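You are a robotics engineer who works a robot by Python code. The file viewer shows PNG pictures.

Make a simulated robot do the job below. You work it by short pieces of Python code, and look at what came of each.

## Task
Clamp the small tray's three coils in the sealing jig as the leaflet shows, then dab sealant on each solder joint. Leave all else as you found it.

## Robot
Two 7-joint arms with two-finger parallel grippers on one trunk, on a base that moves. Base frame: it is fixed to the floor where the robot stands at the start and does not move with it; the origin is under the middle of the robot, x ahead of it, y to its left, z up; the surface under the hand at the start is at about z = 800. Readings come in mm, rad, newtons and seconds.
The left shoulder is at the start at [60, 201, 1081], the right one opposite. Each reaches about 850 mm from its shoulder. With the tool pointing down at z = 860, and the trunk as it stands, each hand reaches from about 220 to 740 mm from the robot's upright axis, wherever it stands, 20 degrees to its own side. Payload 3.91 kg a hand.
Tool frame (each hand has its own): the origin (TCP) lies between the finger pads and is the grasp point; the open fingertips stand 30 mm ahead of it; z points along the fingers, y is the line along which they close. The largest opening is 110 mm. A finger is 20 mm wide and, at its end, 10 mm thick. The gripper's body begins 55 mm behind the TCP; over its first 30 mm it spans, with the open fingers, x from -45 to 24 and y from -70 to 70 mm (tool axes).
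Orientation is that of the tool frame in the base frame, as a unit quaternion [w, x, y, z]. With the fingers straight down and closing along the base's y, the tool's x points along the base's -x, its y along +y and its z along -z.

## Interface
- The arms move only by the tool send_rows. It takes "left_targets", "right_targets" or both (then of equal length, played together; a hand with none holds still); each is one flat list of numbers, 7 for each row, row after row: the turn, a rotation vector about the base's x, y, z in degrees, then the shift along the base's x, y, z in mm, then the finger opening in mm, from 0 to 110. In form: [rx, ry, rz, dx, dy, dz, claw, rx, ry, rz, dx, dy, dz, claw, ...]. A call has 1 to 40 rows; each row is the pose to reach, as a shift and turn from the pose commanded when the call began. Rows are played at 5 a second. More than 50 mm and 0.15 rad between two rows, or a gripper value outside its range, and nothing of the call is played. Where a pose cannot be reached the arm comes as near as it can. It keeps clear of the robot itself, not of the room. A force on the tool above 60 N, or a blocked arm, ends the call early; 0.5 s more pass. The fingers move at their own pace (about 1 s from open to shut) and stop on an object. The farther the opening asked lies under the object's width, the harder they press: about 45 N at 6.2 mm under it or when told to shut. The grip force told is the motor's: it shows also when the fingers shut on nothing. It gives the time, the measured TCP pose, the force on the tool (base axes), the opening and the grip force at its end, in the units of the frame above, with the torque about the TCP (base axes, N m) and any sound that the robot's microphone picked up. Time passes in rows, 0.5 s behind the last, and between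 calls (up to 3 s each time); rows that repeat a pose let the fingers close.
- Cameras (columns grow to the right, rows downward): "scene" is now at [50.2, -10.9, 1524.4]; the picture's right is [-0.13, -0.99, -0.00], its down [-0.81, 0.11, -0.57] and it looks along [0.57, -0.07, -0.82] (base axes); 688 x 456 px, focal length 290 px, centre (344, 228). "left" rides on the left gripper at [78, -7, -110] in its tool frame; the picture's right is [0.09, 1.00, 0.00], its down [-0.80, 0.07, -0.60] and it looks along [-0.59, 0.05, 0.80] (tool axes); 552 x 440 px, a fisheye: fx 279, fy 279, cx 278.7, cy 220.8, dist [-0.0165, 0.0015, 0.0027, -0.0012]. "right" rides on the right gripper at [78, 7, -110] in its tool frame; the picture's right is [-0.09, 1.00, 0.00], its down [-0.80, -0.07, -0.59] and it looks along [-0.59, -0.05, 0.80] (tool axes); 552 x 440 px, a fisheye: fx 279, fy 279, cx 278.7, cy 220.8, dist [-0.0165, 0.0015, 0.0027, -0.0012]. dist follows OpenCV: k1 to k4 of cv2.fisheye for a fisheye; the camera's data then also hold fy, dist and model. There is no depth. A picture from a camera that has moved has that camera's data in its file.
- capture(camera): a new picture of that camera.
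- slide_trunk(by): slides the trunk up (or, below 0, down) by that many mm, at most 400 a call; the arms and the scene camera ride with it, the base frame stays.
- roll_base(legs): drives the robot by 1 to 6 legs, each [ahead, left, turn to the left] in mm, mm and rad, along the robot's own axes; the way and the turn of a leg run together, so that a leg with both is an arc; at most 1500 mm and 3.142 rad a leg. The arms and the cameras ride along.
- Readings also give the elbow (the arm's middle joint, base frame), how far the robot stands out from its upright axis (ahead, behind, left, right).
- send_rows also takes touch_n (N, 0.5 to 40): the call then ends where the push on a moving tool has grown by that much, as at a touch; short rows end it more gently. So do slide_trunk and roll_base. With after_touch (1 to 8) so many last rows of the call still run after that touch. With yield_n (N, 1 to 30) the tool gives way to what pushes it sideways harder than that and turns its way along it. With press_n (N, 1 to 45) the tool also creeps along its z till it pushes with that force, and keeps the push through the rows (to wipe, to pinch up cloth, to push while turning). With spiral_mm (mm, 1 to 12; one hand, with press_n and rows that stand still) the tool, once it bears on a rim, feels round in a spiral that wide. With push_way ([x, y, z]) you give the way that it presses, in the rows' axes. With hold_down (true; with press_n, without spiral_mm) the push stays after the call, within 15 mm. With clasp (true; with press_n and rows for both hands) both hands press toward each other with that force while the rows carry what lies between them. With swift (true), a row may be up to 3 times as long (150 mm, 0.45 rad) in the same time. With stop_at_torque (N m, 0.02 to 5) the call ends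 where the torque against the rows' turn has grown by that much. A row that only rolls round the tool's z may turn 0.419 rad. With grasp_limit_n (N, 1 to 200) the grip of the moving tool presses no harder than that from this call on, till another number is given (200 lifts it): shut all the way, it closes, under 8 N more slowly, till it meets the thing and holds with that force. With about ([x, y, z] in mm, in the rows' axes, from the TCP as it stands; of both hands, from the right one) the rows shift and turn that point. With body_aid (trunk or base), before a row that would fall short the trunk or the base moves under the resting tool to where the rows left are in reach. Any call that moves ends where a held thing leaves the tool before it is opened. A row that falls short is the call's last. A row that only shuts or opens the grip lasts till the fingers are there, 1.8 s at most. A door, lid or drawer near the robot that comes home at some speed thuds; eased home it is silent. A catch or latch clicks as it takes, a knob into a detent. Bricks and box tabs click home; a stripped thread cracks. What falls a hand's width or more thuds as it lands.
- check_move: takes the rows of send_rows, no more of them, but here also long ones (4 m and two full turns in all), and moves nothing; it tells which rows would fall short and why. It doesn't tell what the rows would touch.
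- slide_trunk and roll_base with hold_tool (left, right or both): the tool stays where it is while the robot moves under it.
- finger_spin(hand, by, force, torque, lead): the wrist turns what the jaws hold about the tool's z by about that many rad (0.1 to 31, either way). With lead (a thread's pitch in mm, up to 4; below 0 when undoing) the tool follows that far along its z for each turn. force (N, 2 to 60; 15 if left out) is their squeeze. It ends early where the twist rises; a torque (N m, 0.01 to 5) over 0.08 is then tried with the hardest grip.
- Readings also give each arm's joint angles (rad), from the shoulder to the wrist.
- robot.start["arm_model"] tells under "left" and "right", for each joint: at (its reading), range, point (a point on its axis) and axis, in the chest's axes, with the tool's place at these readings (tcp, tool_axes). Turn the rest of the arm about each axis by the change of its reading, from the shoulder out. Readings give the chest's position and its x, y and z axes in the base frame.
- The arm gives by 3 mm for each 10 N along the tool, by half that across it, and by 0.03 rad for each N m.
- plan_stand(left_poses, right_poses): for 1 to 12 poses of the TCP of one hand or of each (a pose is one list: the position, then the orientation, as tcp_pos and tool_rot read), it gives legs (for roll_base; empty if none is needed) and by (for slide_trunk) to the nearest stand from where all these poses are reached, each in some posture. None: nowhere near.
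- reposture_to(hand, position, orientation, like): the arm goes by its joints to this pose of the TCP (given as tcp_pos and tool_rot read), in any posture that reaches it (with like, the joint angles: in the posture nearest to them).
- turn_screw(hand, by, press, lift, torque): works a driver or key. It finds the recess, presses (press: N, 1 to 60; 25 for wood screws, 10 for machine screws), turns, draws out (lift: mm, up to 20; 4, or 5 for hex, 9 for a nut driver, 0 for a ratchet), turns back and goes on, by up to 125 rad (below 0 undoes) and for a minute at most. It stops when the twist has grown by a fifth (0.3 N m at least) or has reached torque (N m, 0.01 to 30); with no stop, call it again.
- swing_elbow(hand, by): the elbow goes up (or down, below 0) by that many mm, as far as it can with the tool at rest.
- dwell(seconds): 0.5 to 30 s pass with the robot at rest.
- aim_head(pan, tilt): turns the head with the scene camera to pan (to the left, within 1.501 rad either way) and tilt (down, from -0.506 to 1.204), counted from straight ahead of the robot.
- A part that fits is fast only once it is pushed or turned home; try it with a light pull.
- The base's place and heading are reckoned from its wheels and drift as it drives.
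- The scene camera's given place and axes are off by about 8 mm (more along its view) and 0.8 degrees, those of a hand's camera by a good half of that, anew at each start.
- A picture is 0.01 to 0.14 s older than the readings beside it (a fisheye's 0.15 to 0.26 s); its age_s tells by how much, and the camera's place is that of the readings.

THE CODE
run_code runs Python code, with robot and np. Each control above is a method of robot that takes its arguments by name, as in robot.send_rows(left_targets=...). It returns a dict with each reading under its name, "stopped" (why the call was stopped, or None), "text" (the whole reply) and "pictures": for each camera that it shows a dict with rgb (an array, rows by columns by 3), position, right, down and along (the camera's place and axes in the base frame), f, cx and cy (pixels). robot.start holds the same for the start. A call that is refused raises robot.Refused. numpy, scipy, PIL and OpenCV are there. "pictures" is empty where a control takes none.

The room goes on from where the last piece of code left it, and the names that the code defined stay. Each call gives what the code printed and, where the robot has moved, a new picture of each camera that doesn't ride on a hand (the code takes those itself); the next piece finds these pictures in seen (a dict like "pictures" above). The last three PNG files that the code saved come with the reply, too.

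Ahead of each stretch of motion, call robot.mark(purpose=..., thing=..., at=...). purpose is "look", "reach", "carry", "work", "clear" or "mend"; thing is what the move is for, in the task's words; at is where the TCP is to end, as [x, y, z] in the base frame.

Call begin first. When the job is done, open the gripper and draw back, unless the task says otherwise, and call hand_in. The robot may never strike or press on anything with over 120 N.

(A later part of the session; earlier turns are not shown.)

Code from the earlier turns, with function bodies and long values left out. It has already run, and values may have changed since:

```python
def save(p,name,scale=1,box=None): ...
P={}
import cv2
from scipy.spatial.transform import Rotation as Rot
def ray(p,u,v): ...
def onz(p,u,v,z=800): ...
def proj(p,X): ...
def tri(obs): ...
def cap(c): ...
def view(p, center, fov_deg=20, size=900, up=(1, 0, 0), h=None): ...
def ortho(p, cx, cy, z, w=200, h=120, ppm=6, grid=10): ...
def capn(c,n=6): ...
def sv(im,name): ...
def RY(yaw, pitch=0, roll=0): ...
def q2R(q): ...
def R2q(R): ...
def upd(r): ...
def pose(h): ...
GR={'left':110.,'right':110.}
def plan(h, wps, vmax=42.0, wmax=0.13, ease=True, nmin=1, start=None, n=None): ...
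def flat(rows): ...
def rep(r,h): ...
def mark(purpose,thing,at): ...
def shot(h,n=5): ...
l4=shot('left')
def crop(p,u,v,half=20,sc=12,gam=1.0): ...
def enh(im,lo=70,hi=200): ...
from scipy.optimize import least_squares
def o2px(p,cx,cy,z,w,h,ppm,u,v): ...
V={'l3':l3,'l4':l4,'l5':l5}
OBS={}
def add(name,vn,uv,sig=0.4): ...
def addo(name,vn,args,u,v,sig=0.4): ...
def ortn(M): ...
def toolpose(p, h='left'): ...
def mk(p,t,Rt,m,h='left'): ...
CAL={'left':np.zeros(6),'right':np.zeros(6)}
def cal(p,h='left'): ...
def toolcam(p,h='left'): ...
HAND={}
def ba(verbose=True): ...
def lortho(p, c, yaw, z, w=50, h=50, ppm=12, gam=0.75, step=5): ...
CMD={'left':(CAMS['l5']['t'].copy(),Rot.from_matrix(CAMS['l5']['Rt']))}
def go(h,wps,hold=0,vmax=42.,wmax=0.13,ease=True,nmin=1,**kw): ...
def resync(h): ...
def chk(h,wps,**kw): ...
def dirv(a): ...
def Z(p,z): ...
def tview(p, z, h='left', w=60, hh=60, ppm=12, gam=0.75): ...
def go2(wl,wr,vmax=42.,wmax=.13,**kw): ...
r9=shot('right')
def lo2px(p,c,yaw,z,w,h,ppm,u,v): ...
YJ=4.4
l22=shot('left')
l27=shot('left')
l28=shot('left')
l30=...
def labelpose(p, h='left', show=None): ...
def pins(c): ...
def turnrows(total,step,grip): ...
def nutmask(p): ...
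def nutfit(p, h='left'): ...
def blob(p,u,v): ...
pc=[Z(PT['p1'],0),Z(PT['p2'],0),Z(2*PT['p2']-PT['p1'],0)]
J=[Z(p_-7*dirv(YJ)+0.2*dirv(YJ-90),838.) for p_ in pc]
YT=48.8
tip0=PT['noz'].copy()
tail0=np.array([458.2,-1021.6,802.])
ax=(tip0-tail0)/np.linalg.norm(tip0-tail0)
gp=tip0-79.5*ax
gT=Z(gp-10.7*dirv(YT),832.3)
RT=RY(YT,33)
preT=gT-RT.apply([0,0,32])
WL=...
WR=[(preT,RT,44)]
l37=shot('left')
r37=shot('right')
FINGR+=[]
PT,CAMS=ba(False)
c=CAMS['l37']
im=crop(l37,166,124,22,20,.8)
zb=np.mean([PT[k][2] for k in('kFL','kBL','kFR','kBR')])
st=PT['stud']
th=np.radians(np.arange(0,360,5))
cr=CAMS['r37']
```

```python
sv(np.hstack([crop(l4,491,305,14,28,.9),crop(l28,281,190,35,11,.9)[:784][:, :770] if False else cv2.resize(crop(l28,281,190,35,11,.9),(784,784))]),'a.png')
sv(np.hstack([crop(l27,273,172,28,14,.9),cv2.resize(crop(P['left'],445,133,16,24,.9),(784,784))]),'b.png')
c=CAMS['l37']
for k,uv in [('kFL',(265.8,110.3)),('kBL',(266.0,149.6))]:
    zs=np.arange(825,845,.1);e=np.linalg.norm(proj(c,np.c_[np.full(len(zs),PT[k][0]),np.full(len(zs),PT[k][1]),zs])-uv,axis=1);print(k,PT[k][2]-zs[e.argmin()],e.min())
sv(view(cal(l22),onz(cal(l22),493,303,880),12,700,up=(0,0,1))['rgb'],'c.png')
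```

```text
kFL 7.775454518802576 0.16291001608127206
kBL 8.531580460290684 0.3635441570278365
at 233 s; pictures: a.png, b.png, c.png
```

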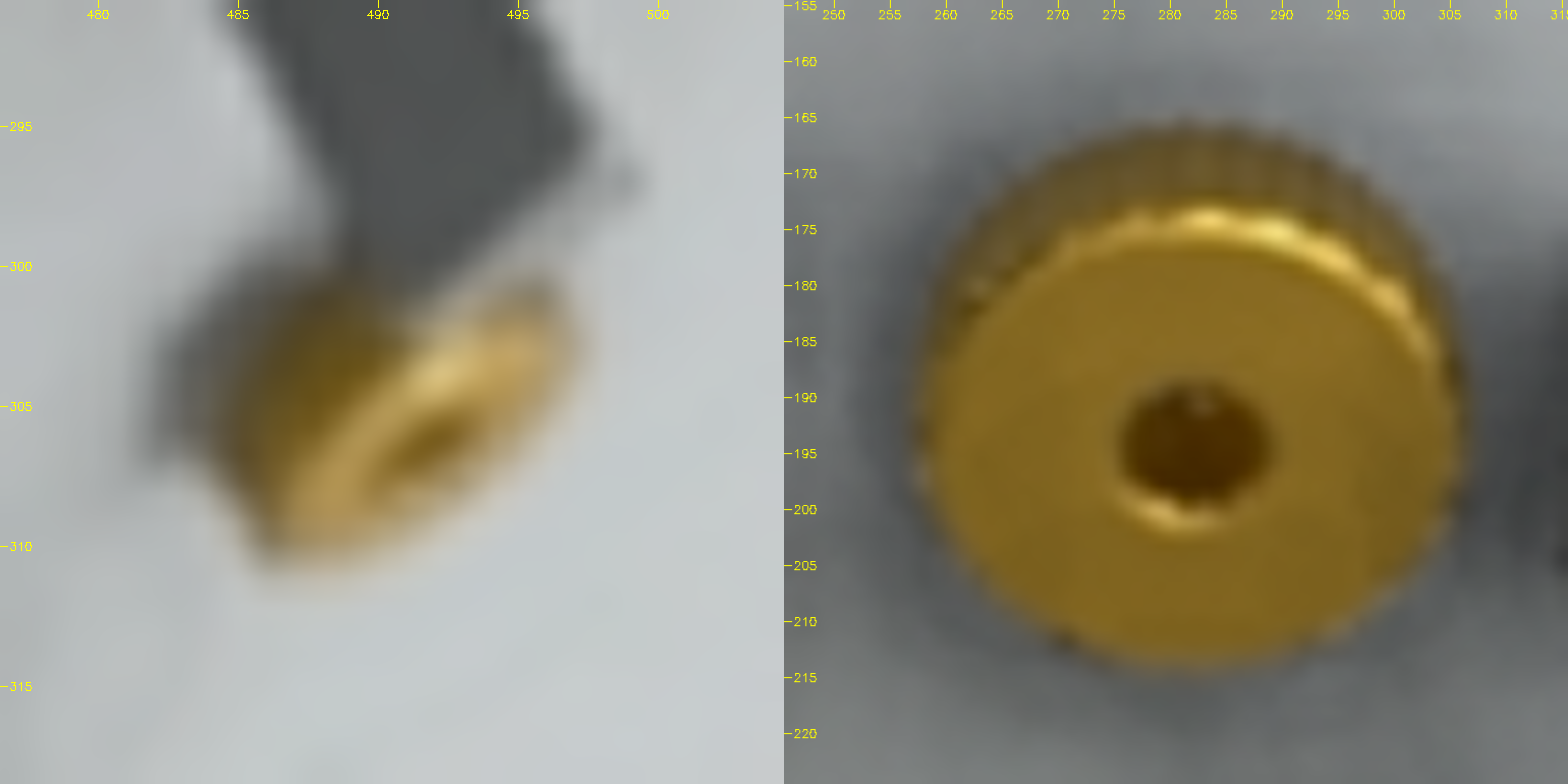

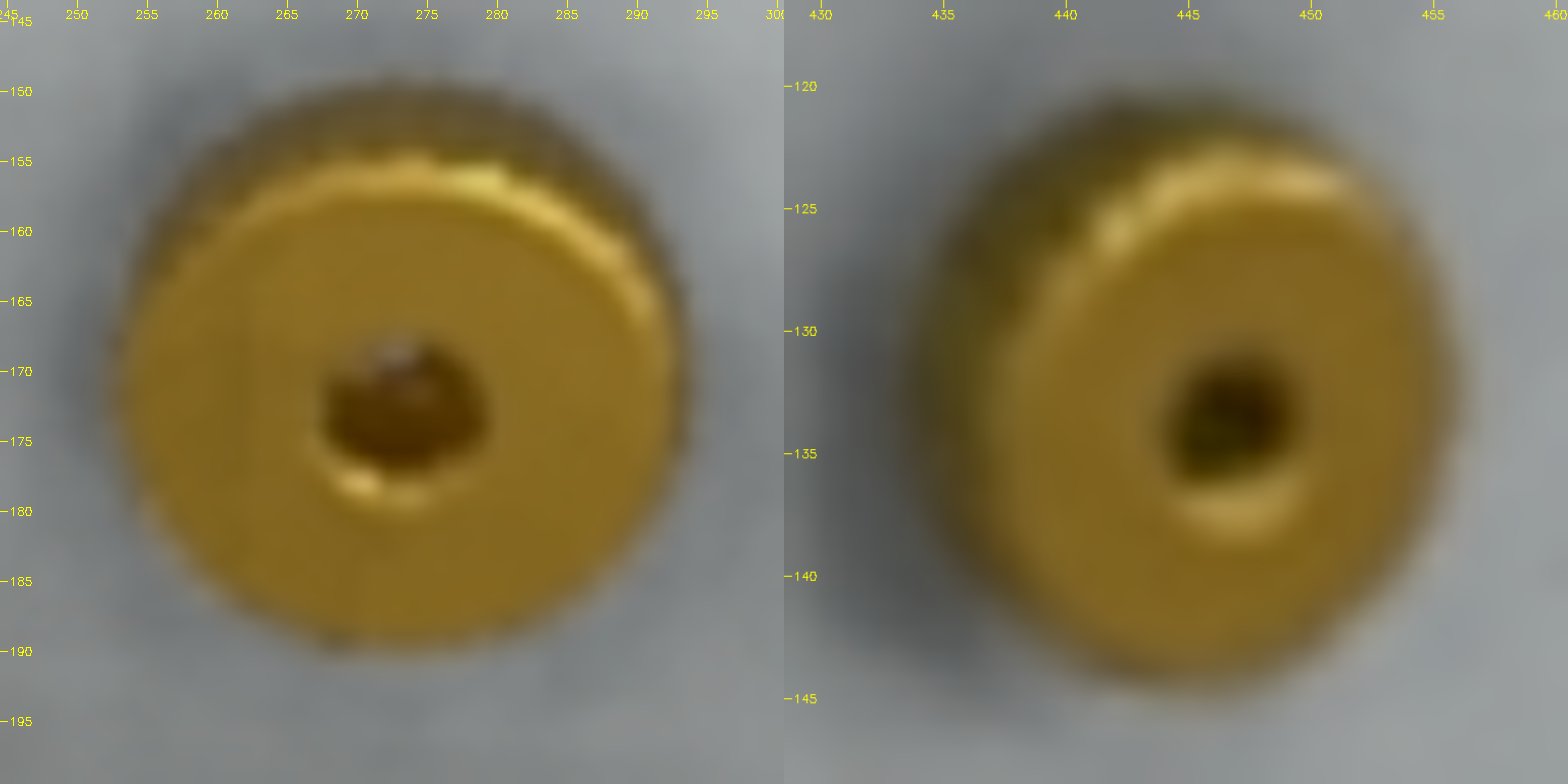

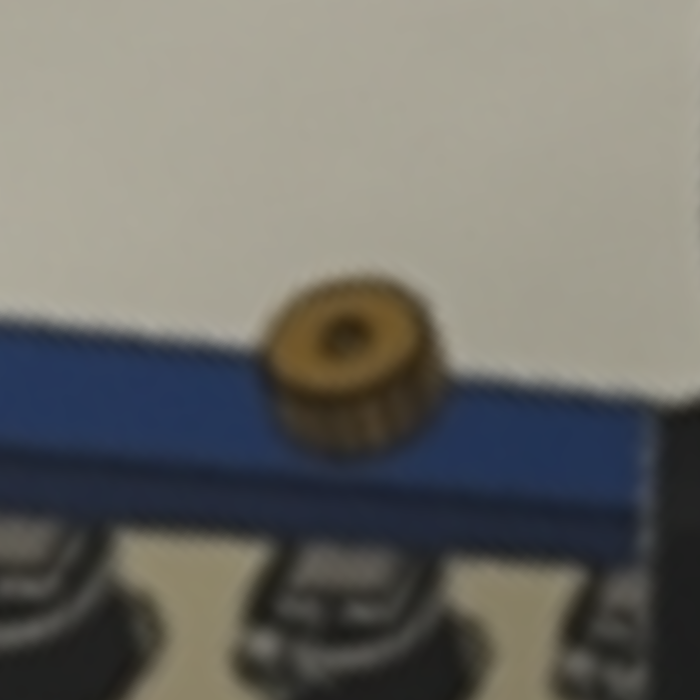

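```python
V.update(l27=l27,l28=l28)
add('nutT','l4',(492.0,306.4),.3);add('nutT','l27',(273.3,173.7),.3);add('nutT','l28',(282.1,195.3),.3)
sv(np.hstack([enh(crop(p,*proj(cal(p),[425,175,800])[0],16,16,1),90,200) for p in (l4,l27,l28)]),'a.png')
PT,CAMS=ba(False)
for h in CAL: print(CAL[h][:3],np.degrees(CAL[h][3:]))
for n in ('nutT','stud','kFL','kBR','spotJ','sp6','sp7','hM','c1','c2','lb1','noz','spotT3'): print(n,PT[n])
res={}
for n,X in PT.items():
    for v,o in OBS[n].items():
        e=np.abs(proj(CAMS[v],X)[0]-o[0]).max()
        if e>0.9: print(n,v,round(e,1))
for v in V: print(v,CAMS[v]['t']-toolpose(V[v],HAND.get(v,'left'))[0],end=' ')
```

```text
[ 1.26 -2.28 -0.72] [-0.43  0.1  -0.17]
[ 0.89 -0.66 -2.56] [ 0.07  0.   -0.12]
nutT [413.99 268.7  813.29]
stud [ 582.83 -736.16  856.63]
kFL [ 561.66 -648.56  843.07]
kBR [ 603.08 -822.09  843.86]
spotJ [ 507.   -746.81  798.63]
sp6 [ 636.95 -241.93  798.66]
sp7 [ 711.17 -134.97  798.17]
hM [ 644.6  -519.74  807.87]
c1 [677.9  -78.28 828.96]
c2 [ 693.02 -194.41  830.14]
lb1 [ 522.88 -694.6   808.97]
noz [ 539.   -930.09  816.91]
spotT3 [  548.15 -1108.01   799.38]
boltFL l34 1.1
noz l34 1.7
pin3 l37 1.0
l3 [ 1.03 -0.13  0.33] l4 [-0.05  0.24 -0.08] l5 [-0.03  0.03  0.1 ] l9 [ 0.28 -0.55  0.24] r3 [0.03 0.26 0.01] r9 [ 0.44 -0.56 -0.06] l14 [-0.52 -0.22 -0.24] l15 [ 0.07  0.17 -0.05] l19 [ 0.1   0.27 -0.1 ] l20 [-0.14  0.07  0.09] l33 [ 0.1  -0.11 -0.14] l34 [-0.72  0.01 -0.49] l31 [-0.52  0.72  0.15] l30 [ 0.27 -0.16 -0.87] l37 [ 0.22 -0.23  1.76] r37 [-0.3   0.32  0.14] l27 [-0.49  0.24 -0.15] l28 [ 0.3  -0.36  0.06]
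at 233 s; pictures: a.png
```

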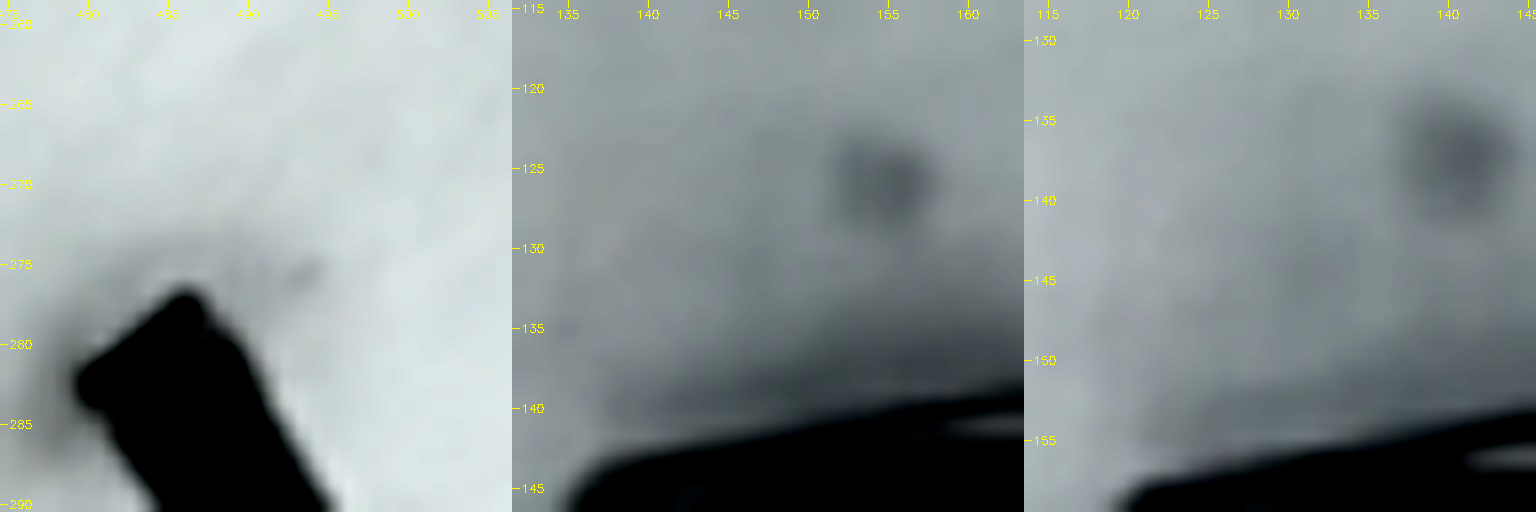

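```python
gTc=gT+np.array([1.5,-0.9,-0.7])
mark("reach","sealant tube",gT)
r=go('right',[(gTc,RT,44)],vmax=9)
r=go('right',[(gTc,RT,5)],grasp_limit_n=5)
r38=shot('right');l38=shot('left')
save(r38,'r.png',2);sv(np.hstack([crop(r38,283,225,30,12,.9),crop(l38,100,50,30,12,.9)]),'a.png')
print(cal(r38,'right')['t'],gT)
```

```text
right t 234.8 pos [ 479.7 -997.5  830.8] yaw 48.8 zaxis [0.359, 0.415, -0.836] F [-0.3, 0.9, 0.0] M [0.0, -0.04, -0.02] w 44.4 gf 0.0 stopped None
   ["right joints allow a turn about the tool's z of: [5.585, -1.92]"]
   meas-cmd [-1.49  0.45 -0.8 ] [ 0.36 -0.   -0.04]
right t 236.5 pos [ 480.  -997.8  831.1] yaw 48.7 zaxis [0.355, 0.416, -0.837] F [-0.3, -0.3, -0.5] M [0.01, 0.0, -0.02] w 30.4 gf 4.5 stopped None
   ["right joints allow a turn about the tool's z of: [5.585, -1.92]"]
   meas-cmd [-1.19  0.15 -0.5 ] [ 0.49  0.33 -0.1 ]
[ 480.07 -997.79  831.49] [ 479.69 -997.05  832.3 ]
at 237 s; pictures: scene, r.png, a.png
```

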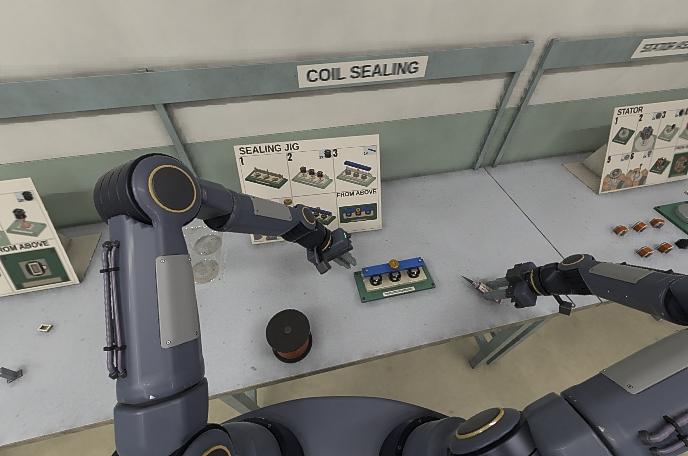

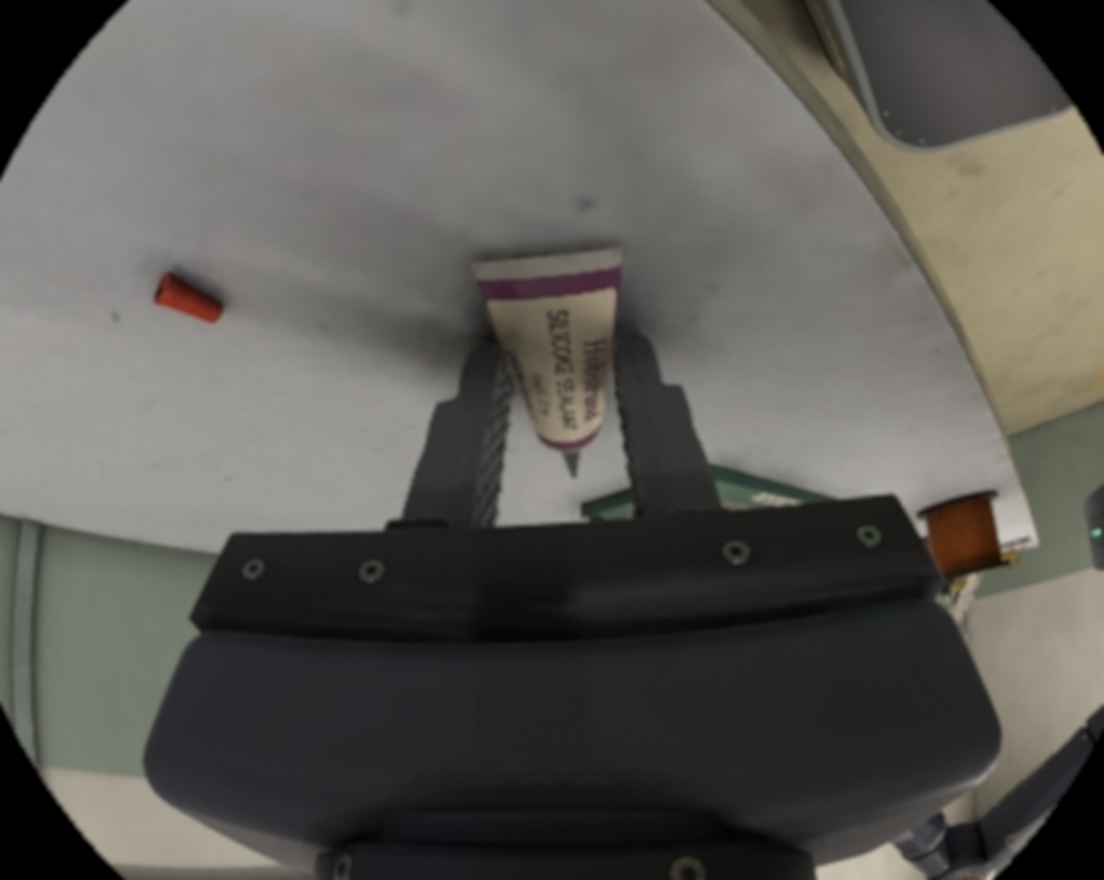

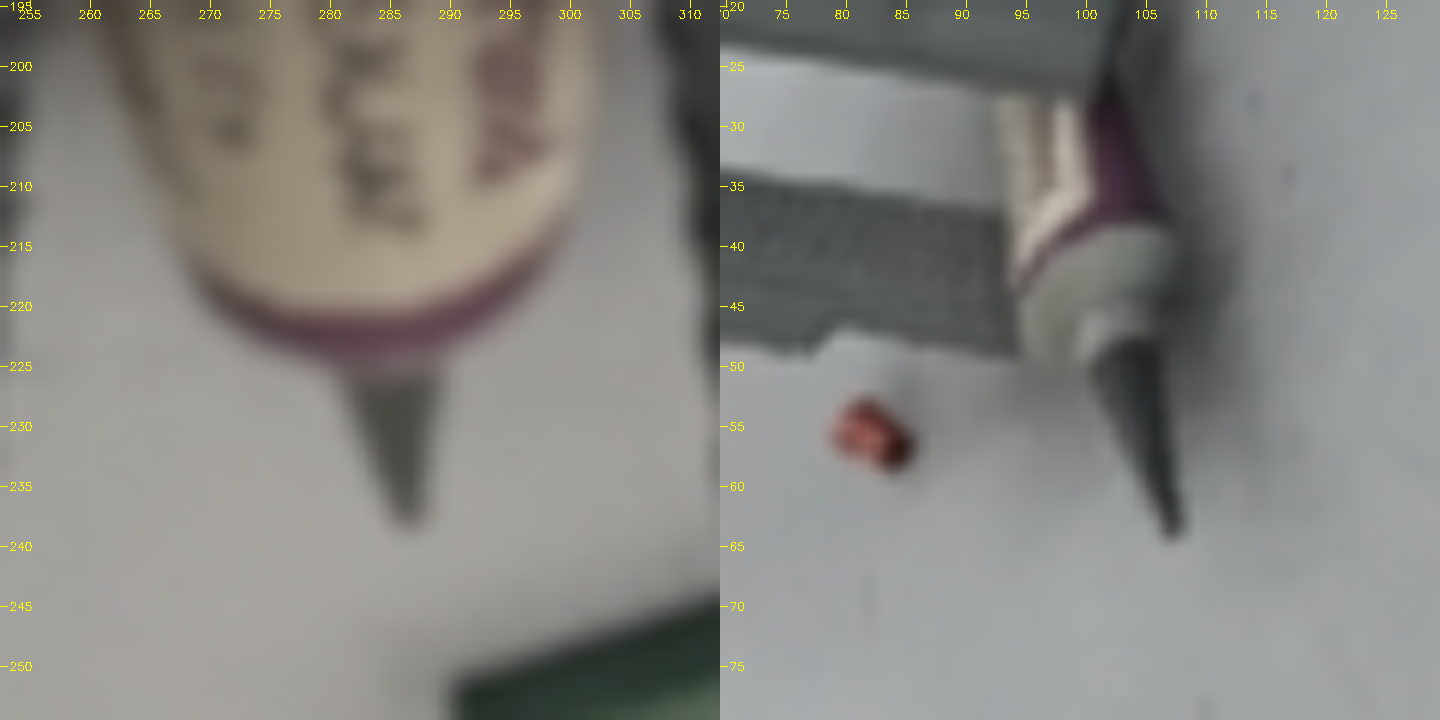

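```python
def track(pa,pb,uv,half=7,sr=5):
    ga=pa['rgb'].astype(np.float32).mean(-1);gb=pb['rgb'].astype(np.float32).mean(-1)
    n=np.array([uv],np.float32).reshape(1,1,2)
    o,st_,e=cv2.calcOpticalFlowPyrLK(ga.astype(np.uint8),gb.astype(np.uint8),n,None,winSize=(2*half+1,2*half+1),maxLevel=1)
    return o[0,0].astype(float)
V['l38']=l38
for n in OBS:
    if 'l37' in OBS[n] and n!='noz':
        uv=track(l37,l38,OBS[n]['l37'][0]);print(n,uv-OBS[n]['l37'][0],end='; ');add(n,'l38',uv)
for n in OBS: OBS[n].pop('l37',None)
V.pop('l37');OBS['noz'].pop('l34',None)
PT,CAMS=ba(False)
for h in CAL: print(CAL[h][:3],np.degrees(CAL[h][3:]))
for n in ('stud','kFL','kBR','spotJ','p1','p2','c1','lb1','noz','spotT3'): print(n,PT[n])
print(CAMS['l38']['t']-toolpose(l38)[0])
cr=cal(r38,'right');X,e=tri([(CAMS['l38'],107.3,64.2),(cr,286.6,238.0)]);print(X,e)
TIP=cr['Rt'].T@(X-cr['t']);print('tip in tool',TIP)
Rd=RY(YT,-14.5)
def tcp_for(p,R=None): return np.array(p,float)-(R or Rd).apply(TIP)
W=[(Z(gTc,856),RT,5),([486,-960,900],RY(YT,22),5),([505,-810,950],RY(YT,-7),5),(tcp_for(J[0]+[0,0,24]),Rd,5),(tcp_for(J[0]+[0,0,15]),Rd,5)]
chk('right',W+[(tcp_for(J[0]),Rd,5)])
```

```text
lb1 [-1.69 -1.54]; lb2 [-1.44 -2.4 ]; lb3 [-1.43 -2.37]; lb4 [-1.62 -1.76]; boltFR [-1.09 -2.7 ]; stud [-3.24 -2.01]; boltFL [-1.46 -1.07]; pin1 [-3.7  -0.73]; pin3 [-1.9 -2.3]; boltBL [-2.98  0.07]; kFL [-3.26 -0.83]; kBL [-3.3  -0.65]; kFR [-2.08 -2.53]; kBR [-2.21 -2.54]; [ 2.71 -2.27 -0.93] [-0.4  -0.42 -0.22]
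[ 1.11 -0.67 -3.37] [ 0.05 -0.03 -0.11]
stud [ 582.07 -736.25  858.53]
kFL [ 561.51 -648.99  844.78]
kBR [ 602.28 -821.88  845.85]
spotJ [ 507.21 -746.84  799.67]
p1 [ 556.69 -682.34  820.07]
p2 [ 561.03 -738.1   819.8 ]
c1 [678.   -78.36 830.53]
lb1 [ 523.02 -694.71  810.05]
noz [ 538.83 -930.05  817.46]
spotT3 [  548.31 -1108.32   799.57]
[0.72 0.25 0.15]
[ 539.03 -930.39  817.51] [array([ 0., -0.]), array([-0.,  0.])]
tip in tool [-67.27  -0.09  60.75]
11 rows
every row is in reach
at 237 s; pictures: scene
```

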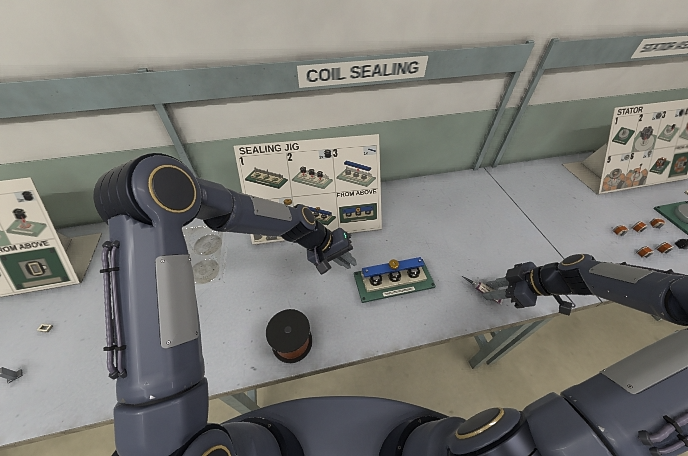

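```python
mark("carry","sealant tube to the first solder joint",tcp_for(J[0]+[0,0,2]))
r=go('right',W,vmax=30,wmax=.1,hold=1)
r39=shot('right');l39=shot('left')
save(r39,'r.png',2);save(l39,'l.png',2)
def lcam(p):
    q=dict(CAMS['l38']);q['rgb']=p['rgb'];return q
cr=cal(r39,'right');tp=cr['t']+cr['Rt']@TIP;print('tip expected',tp)
ul=proj(lcam(l39),tp)[0];ur=proj(cr,tp)[0];print(ul,ur,proj(lcam(l39),J[0]),proj(cr,J[0]))
print('left drift',[track(l38,l39,OBS[n]['l38'][0])-OBS[n]['l38'][0] for n in ('boltFL','pin1','lb4')])
sv(np.hstack([crop(r39,ur[0],ur[1]-6,30,13,.8),crop(l39,ul[0]+8,ul[1],30,13,.8)]),'a.png')
```

```text
right t 240.1 pos [ 515.7 -720.1  928.1] yaw 48.8 zaxis [-0.163, -0.183, -0.969] F [-0.1, -0.7, -0.4] M [0.03, -0.01, -0.04] w 30.4 gf 4.1 stopped None
   ["right joints allow a turn about the tool's z of: [4.538, -2.967]"]
   meas-cmd [-0.8   0.55 -0.56] [ 0.32 -0.11 -0.02]
tip expected [ 548.16 -682.63  852.51]
[207.76  85.13] [286.57 238.04] [[223.09  84.16]] [[285.   231.29]]
left drift [array([-1.38, -0.53]), array([-1.13, -0.24]), array([-0.83, -0.16])]
at 240 s; pictures: scene, r.png, l.png, a.png
```

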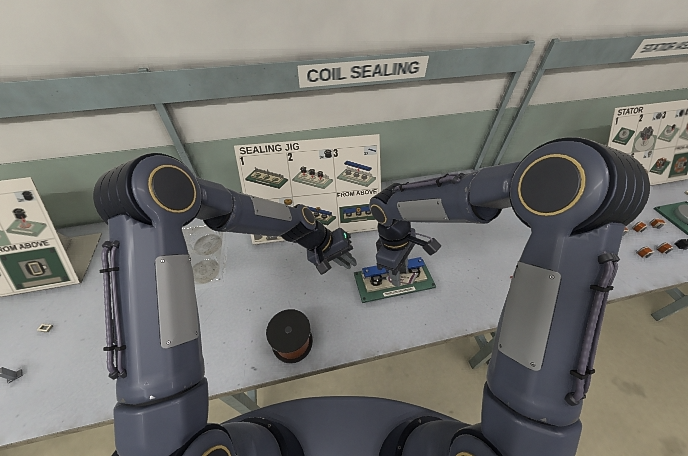

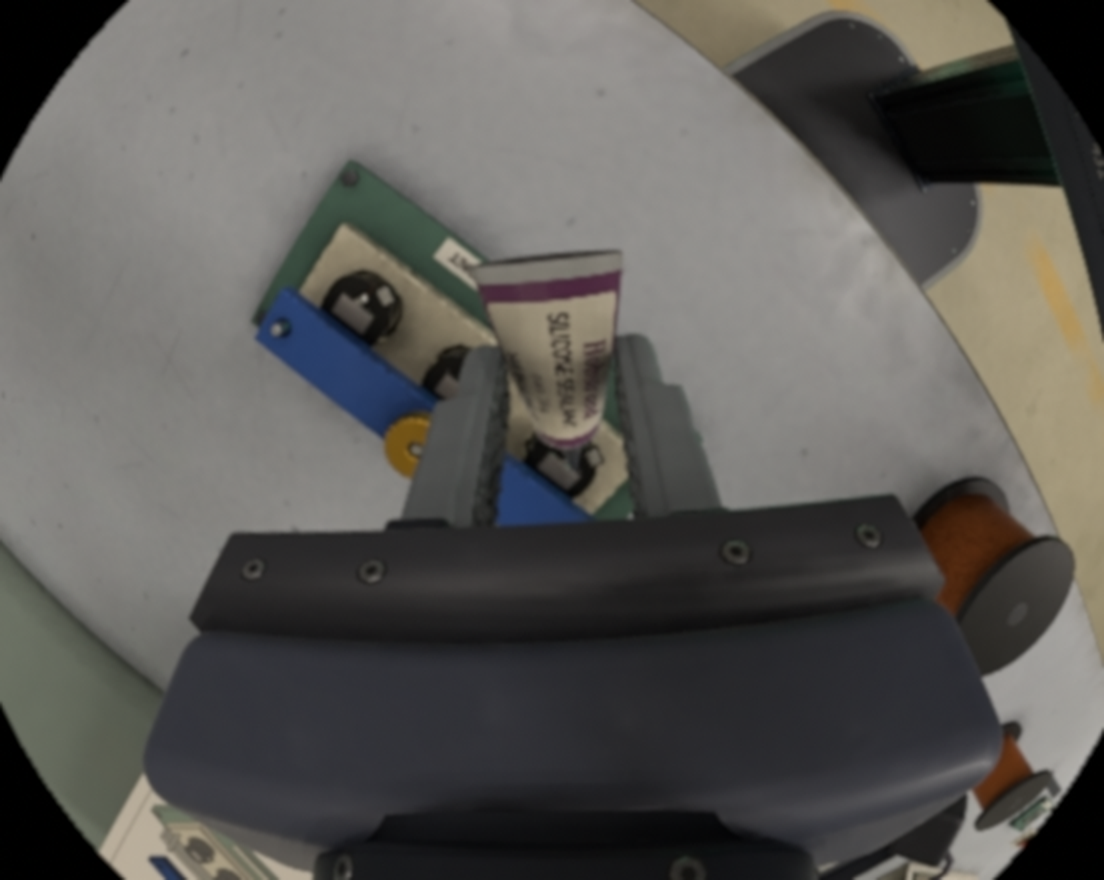

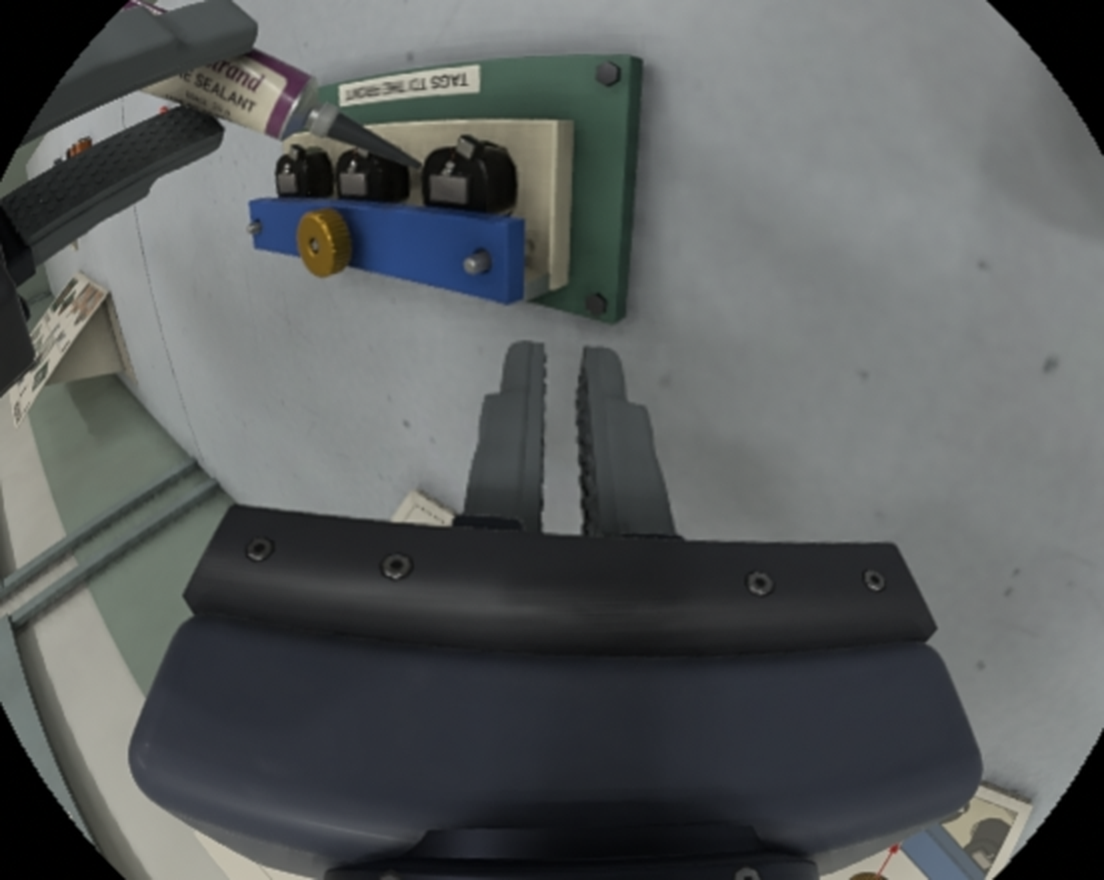

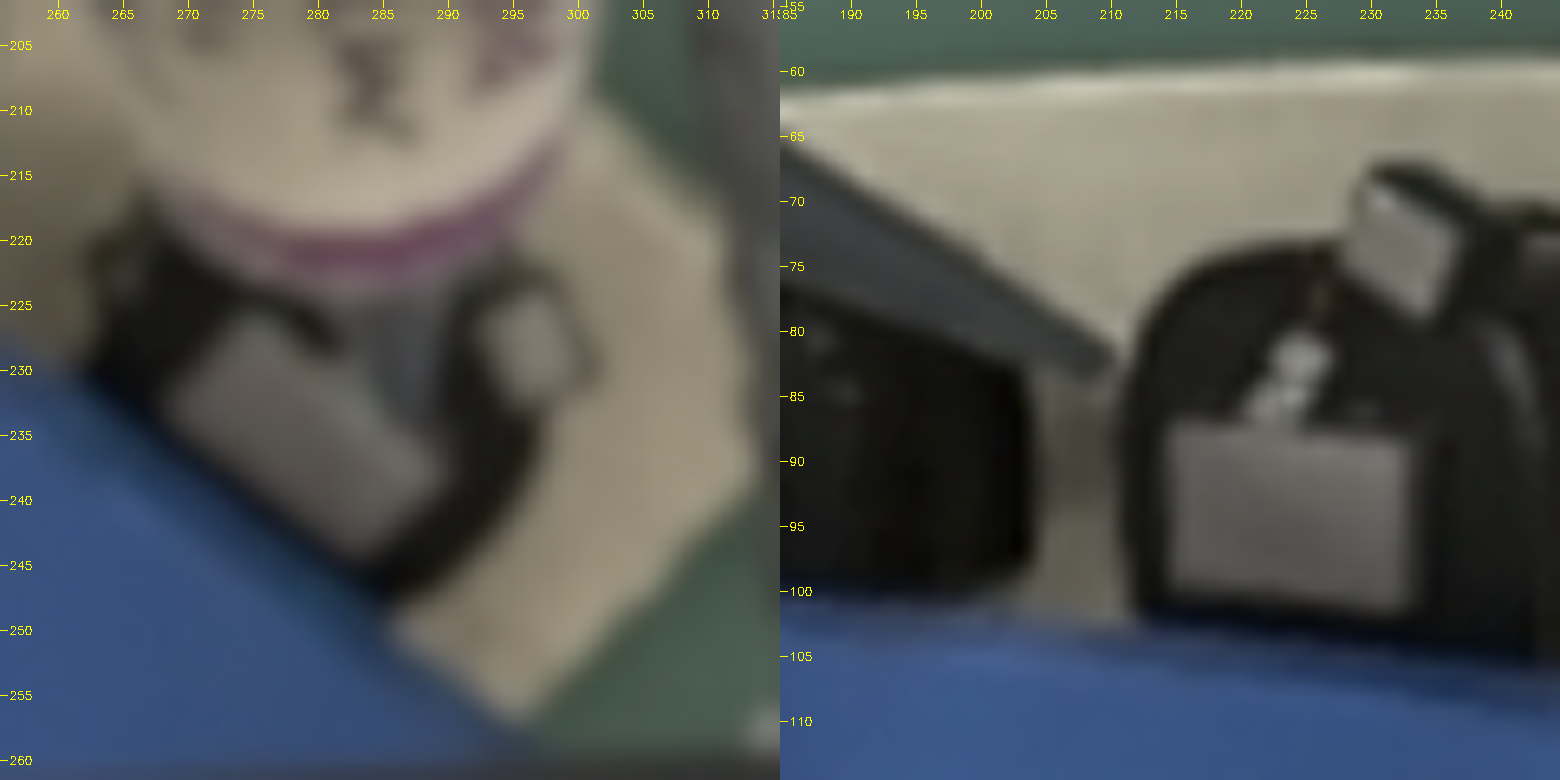

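```python
LF=['boltFL','boltBL','pin1','kFL','kBL','lb4','lb1','kBR','stud','pin3']
def lcam(p,names=LF,verbose=False):
    q0=CAMS['l38'];X=np.array([PT[n] for n in names])
    uv=np.array([proj(q0,PT[n])[0]+track(l38,p,OBS[n]['l38'][0])-OBS[n]['l38'][0] for n in names])
    def mkq(x):
        q=dict(q0);q['rgb']=p['rgb'];R=Rot.from_rotvec(x[3:]);q['position']=q0['position']+x[:3]
        for k in('right','down','along'): q[k]=R.apply(q0[k])
        return q
    sol=least_squares(lambda x:np.concatenate([((proj(mkq(x),X)-uv)/.2).ravel(),x[:3]/1.,x[3:]/.004]),np.zeros(6),loss='cauchy',x_scale=[1,1,1,.005,.005,.005])
    if verbose: print(sol.x,np.abs(proj(mkq(sol.x),X)-uv).max(1))
    return mkq(sol.x)
PIV=np.array([5.,0,26])
def tipfit(lq,uv,rq,ruv=None):
    # tip = TIP pitched about the pads, plus a small pose error of the right hand
    def tipof(x): return rq['t']+x[1:4]+rq['Rt']@(PIV+Rot.from_euler('y',x[0],degrees=True).apply(TIP0-PIV))
    def f(x):
        o=[(proj(lq,tipof(x))[0]-uv)/.4,x[1:4]/.6,[x[0]/6]]
        if ruv is not None: o.append((proj(rq,tipof(x)-x[1:4])[0]-ruv)/.7)
        return np.concatenate(o)
    x=least_squares(f,np.zeros(4)).x
    return tipof(x),x
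TIP0=TIP.copy()
lq=lcam(l39,verbose=True);tp,x=tipfit(lq,(209.7,82.6),cal(r39,'right'),(286.6,235.3));print(tp,x)
print(tri([(lq,209.7,82.6),(cal(r39,'right'),286.6,235.3)]))
for j in J: print(proj(lq,j),proj(lq,j-[0,0,1]))
aim=lambda k:J[k]-0.8*dirv(YT)+[0,0,1.3]
d=aim(0)-tp;print('move',d)
mark("work","sealant on the first solder joint",CMD['right'][0]+d)
p0=CMD['right'][0]
r=go('right',[(p0+[d[0],d[1],d[2]*.6],Rd,5),(p0+d+[0,0,.8],Rd,5)],vmax=3,hold=1)
r40=shot('right');l40=shot('left')
def both(rp,lp,k,half=26):
    lq=lcam(lp);u=proj(lq,J[k])[0]
    return np.hstack([crop(rp,286,234,half,15,.75),crop(lp,u[0]-3,u[1],half,15,.75)])
sv(both(r40,l40,0),'a.png')
```

```text
[-0.    0.39 -0.91 -0.   -0.    0.  ] [0.56 0.16 0.1  0.22 1.11 0.22 0.15 0.34 0.4  0.31]
[ 547.03 -683.19  849.69] [ 1.9   0.02  0.75 -0.81]
(array([ 547.25, -683.3 ,  849.36]), [array([-0.1,  0.2]), array([ 0.1, -0.1])])
[[222.12  83.91]] [[223.16  83.74]]
[[174.2  83.1]] [[175.18  82.9 ]]
[[141.53  84.12]] [[142.41  83.92]]
move [  1.88  -0.56 -10.39]
right t 241.4 pos [ 516.3 -720.7  918.3] yaw 48.8 zaxis [-0.163, -0.183, -0.969] F [0.4, 0.1, -0.8] M [0.01, 0.03, 0.01] w 30.4 gf 4.3 stopped None
   ["right joints allow a turn about the tool's z of: [4.538, -2.967]"]
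   meas-cmd [-2.08  0.51 -0.77] [ 0.32 -0.11 -0.02]
at 241 s; pictures: scene, a.png
```

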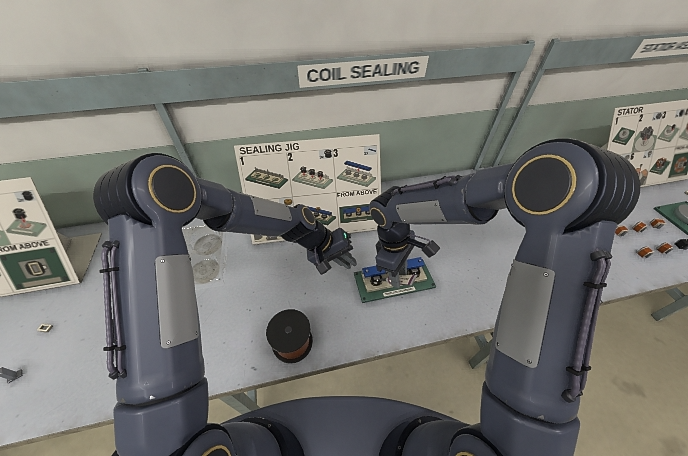

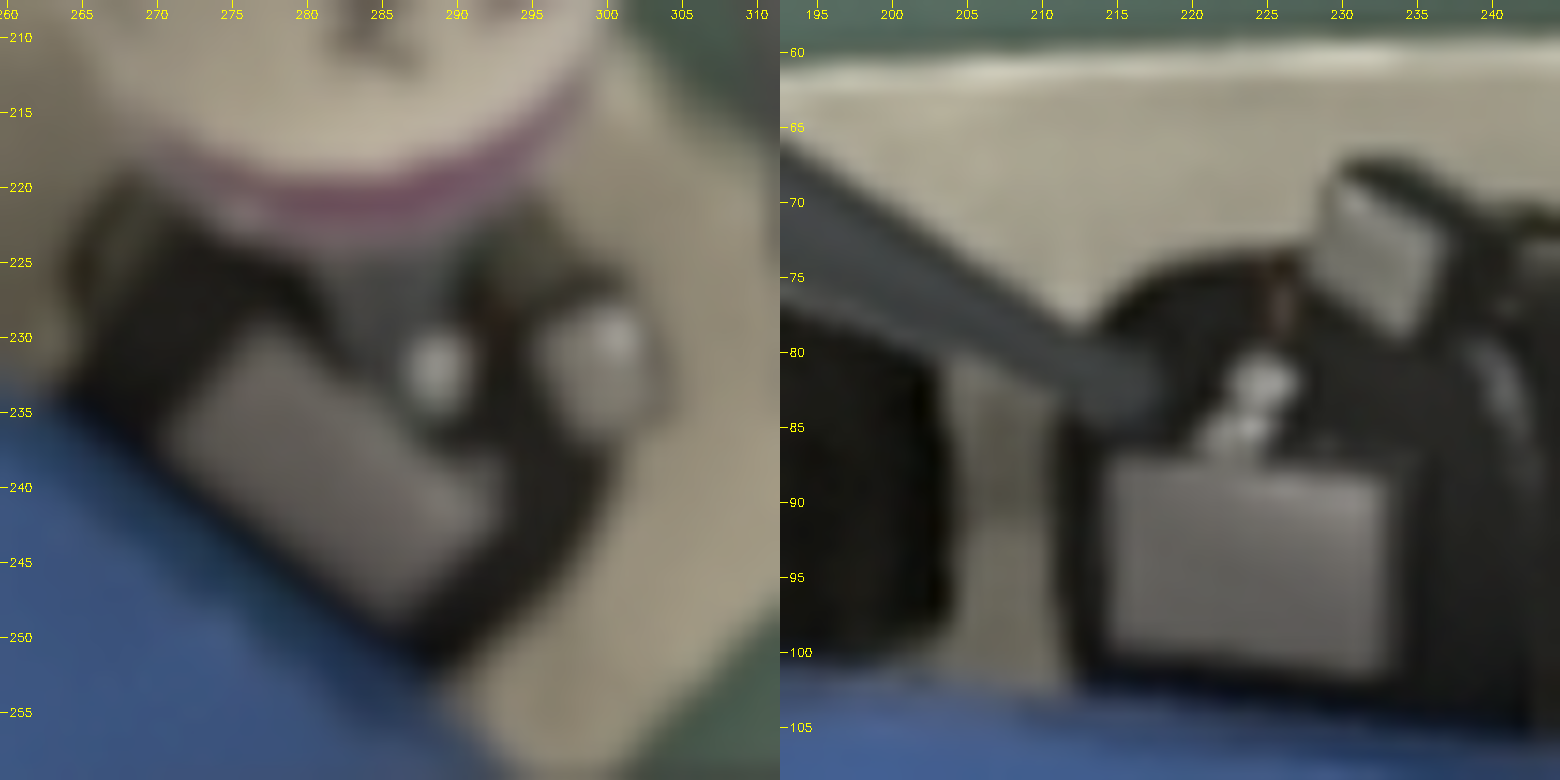

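```python
def rcam(p,k,coreuv,lq=None,lcore=None):
    q=cal(p,'right');X=CORE[k]
    d=X-onz(q,*coreuv,X[2]);q['position']=q['position']+d;q['t']=q['t']+d;print('right shift',d);return q
lq=lcam(l40)
print(tri([(lq,223.9,94.1),(cal(r40,'right'),281.65,238.8)]))
CORE=[Z(p_,838.3) for p_ in pc]
print(proj(lq,CORE[0]),onz(lq,223.9,94.1,838.3),CORE[0])
rq=rcam(r40,0,(281.65,238.8))
print('joint front lump',tri([(lq,224.7,81.9),(rq,288.7,232.0)]),J[0])
print('tip',tri([(lq,217.5,83.5),(rq,286.3,235.2)]),tipfit(lq,(217.5,83.5),rq,(286.3,235.2)))
a=crop(l40,219,84,14,28,.55).astype(float);b=crop(l39,219,84,14,28,.55).astype(float)
sv(np.hstack([a,np.clip(128+3*(a-b),0,255)]).astype(np.uint8),'a.png')
```

```text
(array([ 556.37, -682.99,  836.  ]), [array([ 0.3, -0.9]), array([-0.5,  0.5])])
[[222.4   93.87]] [ 556.38 -680.97  838.3 ] [ 556.4  -682.41  838.3 ]
right shift [1.54 1.38 0.  ]
joint front lump (array([ 548.14, -682.12,  836.79]), [array([-0.1,  0.2]), array([ 0.1, -0.1])]) [ 549.44 -683.15  838.  ]
tip (array([ 549.21, -683.4 ,  842.49]), [array([-0.3,  0.9]), array([ 0.6, -0.6])]) (array([ 548.93, -683.82,  841.66]), array([ 2.16, -0.97, -0.54,  0.32]))
at 241 s; pictures: a.png
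```

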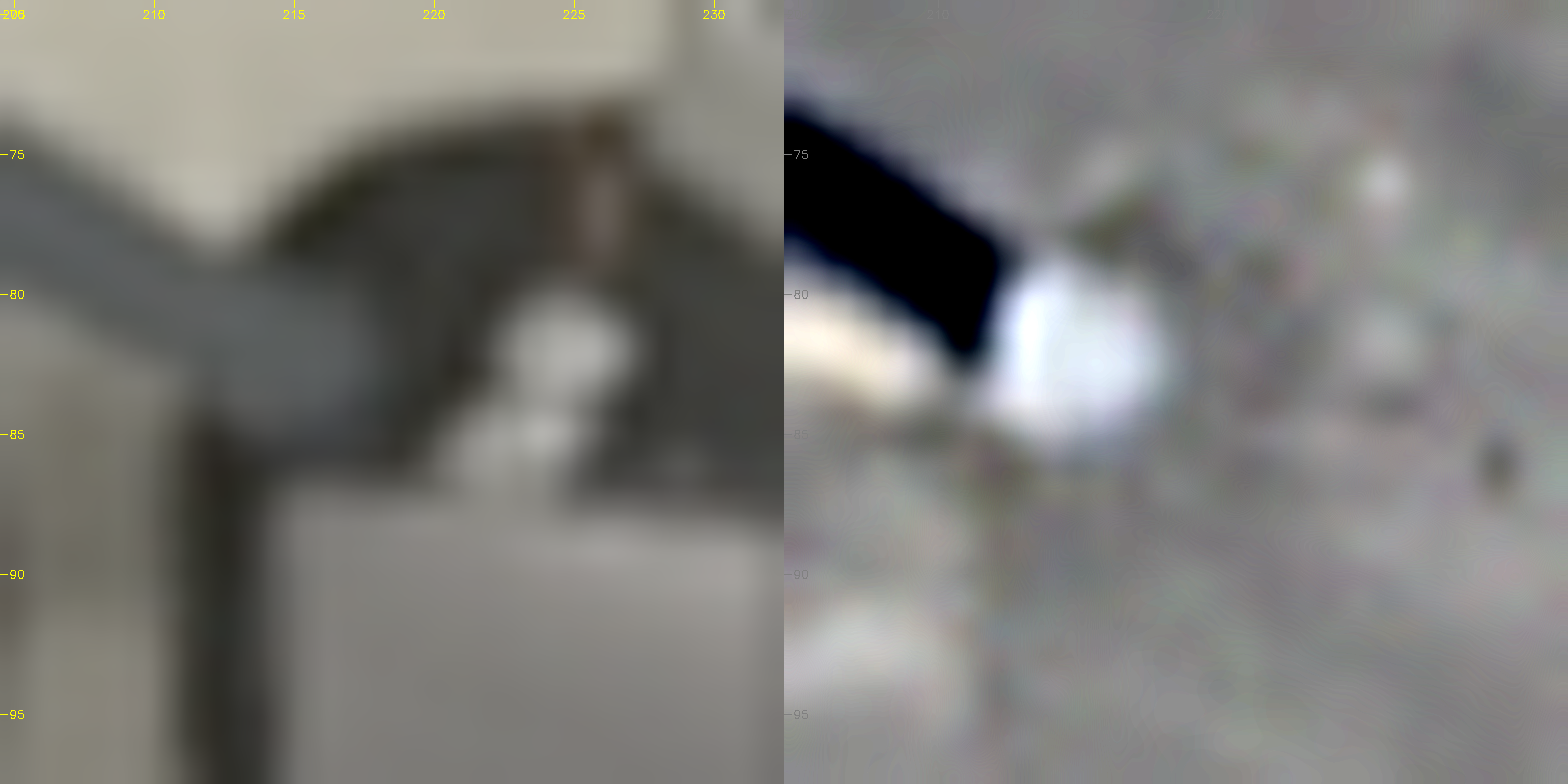

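```python
for uv in [(160,59),(147,50),(138,60),(175,68)]: print(uv,track(l39,l40,uv,half=9)-uv)
l40b=capn('left',16);r40b=capn('right',16)
def big(p,box,sc,gam): 
    a=p['rgb'][box[1]:box[3],box[0]:box[2]];return cv2.resize((255*(a/255.)**gam).astype(np.uint8),None,fx=sc,fy=sc,interpolation=cv2.INTER_CUBIC)
sv(np.vstack([big(l39,(140,40,250,105),12,.6),big(l40b,(140,40,250,105),12,.6)]),'a.png')
sv(np.hstack([big(r39,(268,215,305,250),20,.55),big(r40b,(268,215,305,250),20,.55)]),'b.png')
s8=capn('scene');sv(view(s8,J[0]+[0,0,20],8,800,up=(0,0,1))['rgb'],'c.png')
```

```text
(160, 59) [9.36 0.36]
(147, 50) [10.36  1.21]
(138, 60) [10.6   0.62]
(175, 68) [ 7.11 -0.15]
at 241 s; pictures: a.png, b.png, c.png
```

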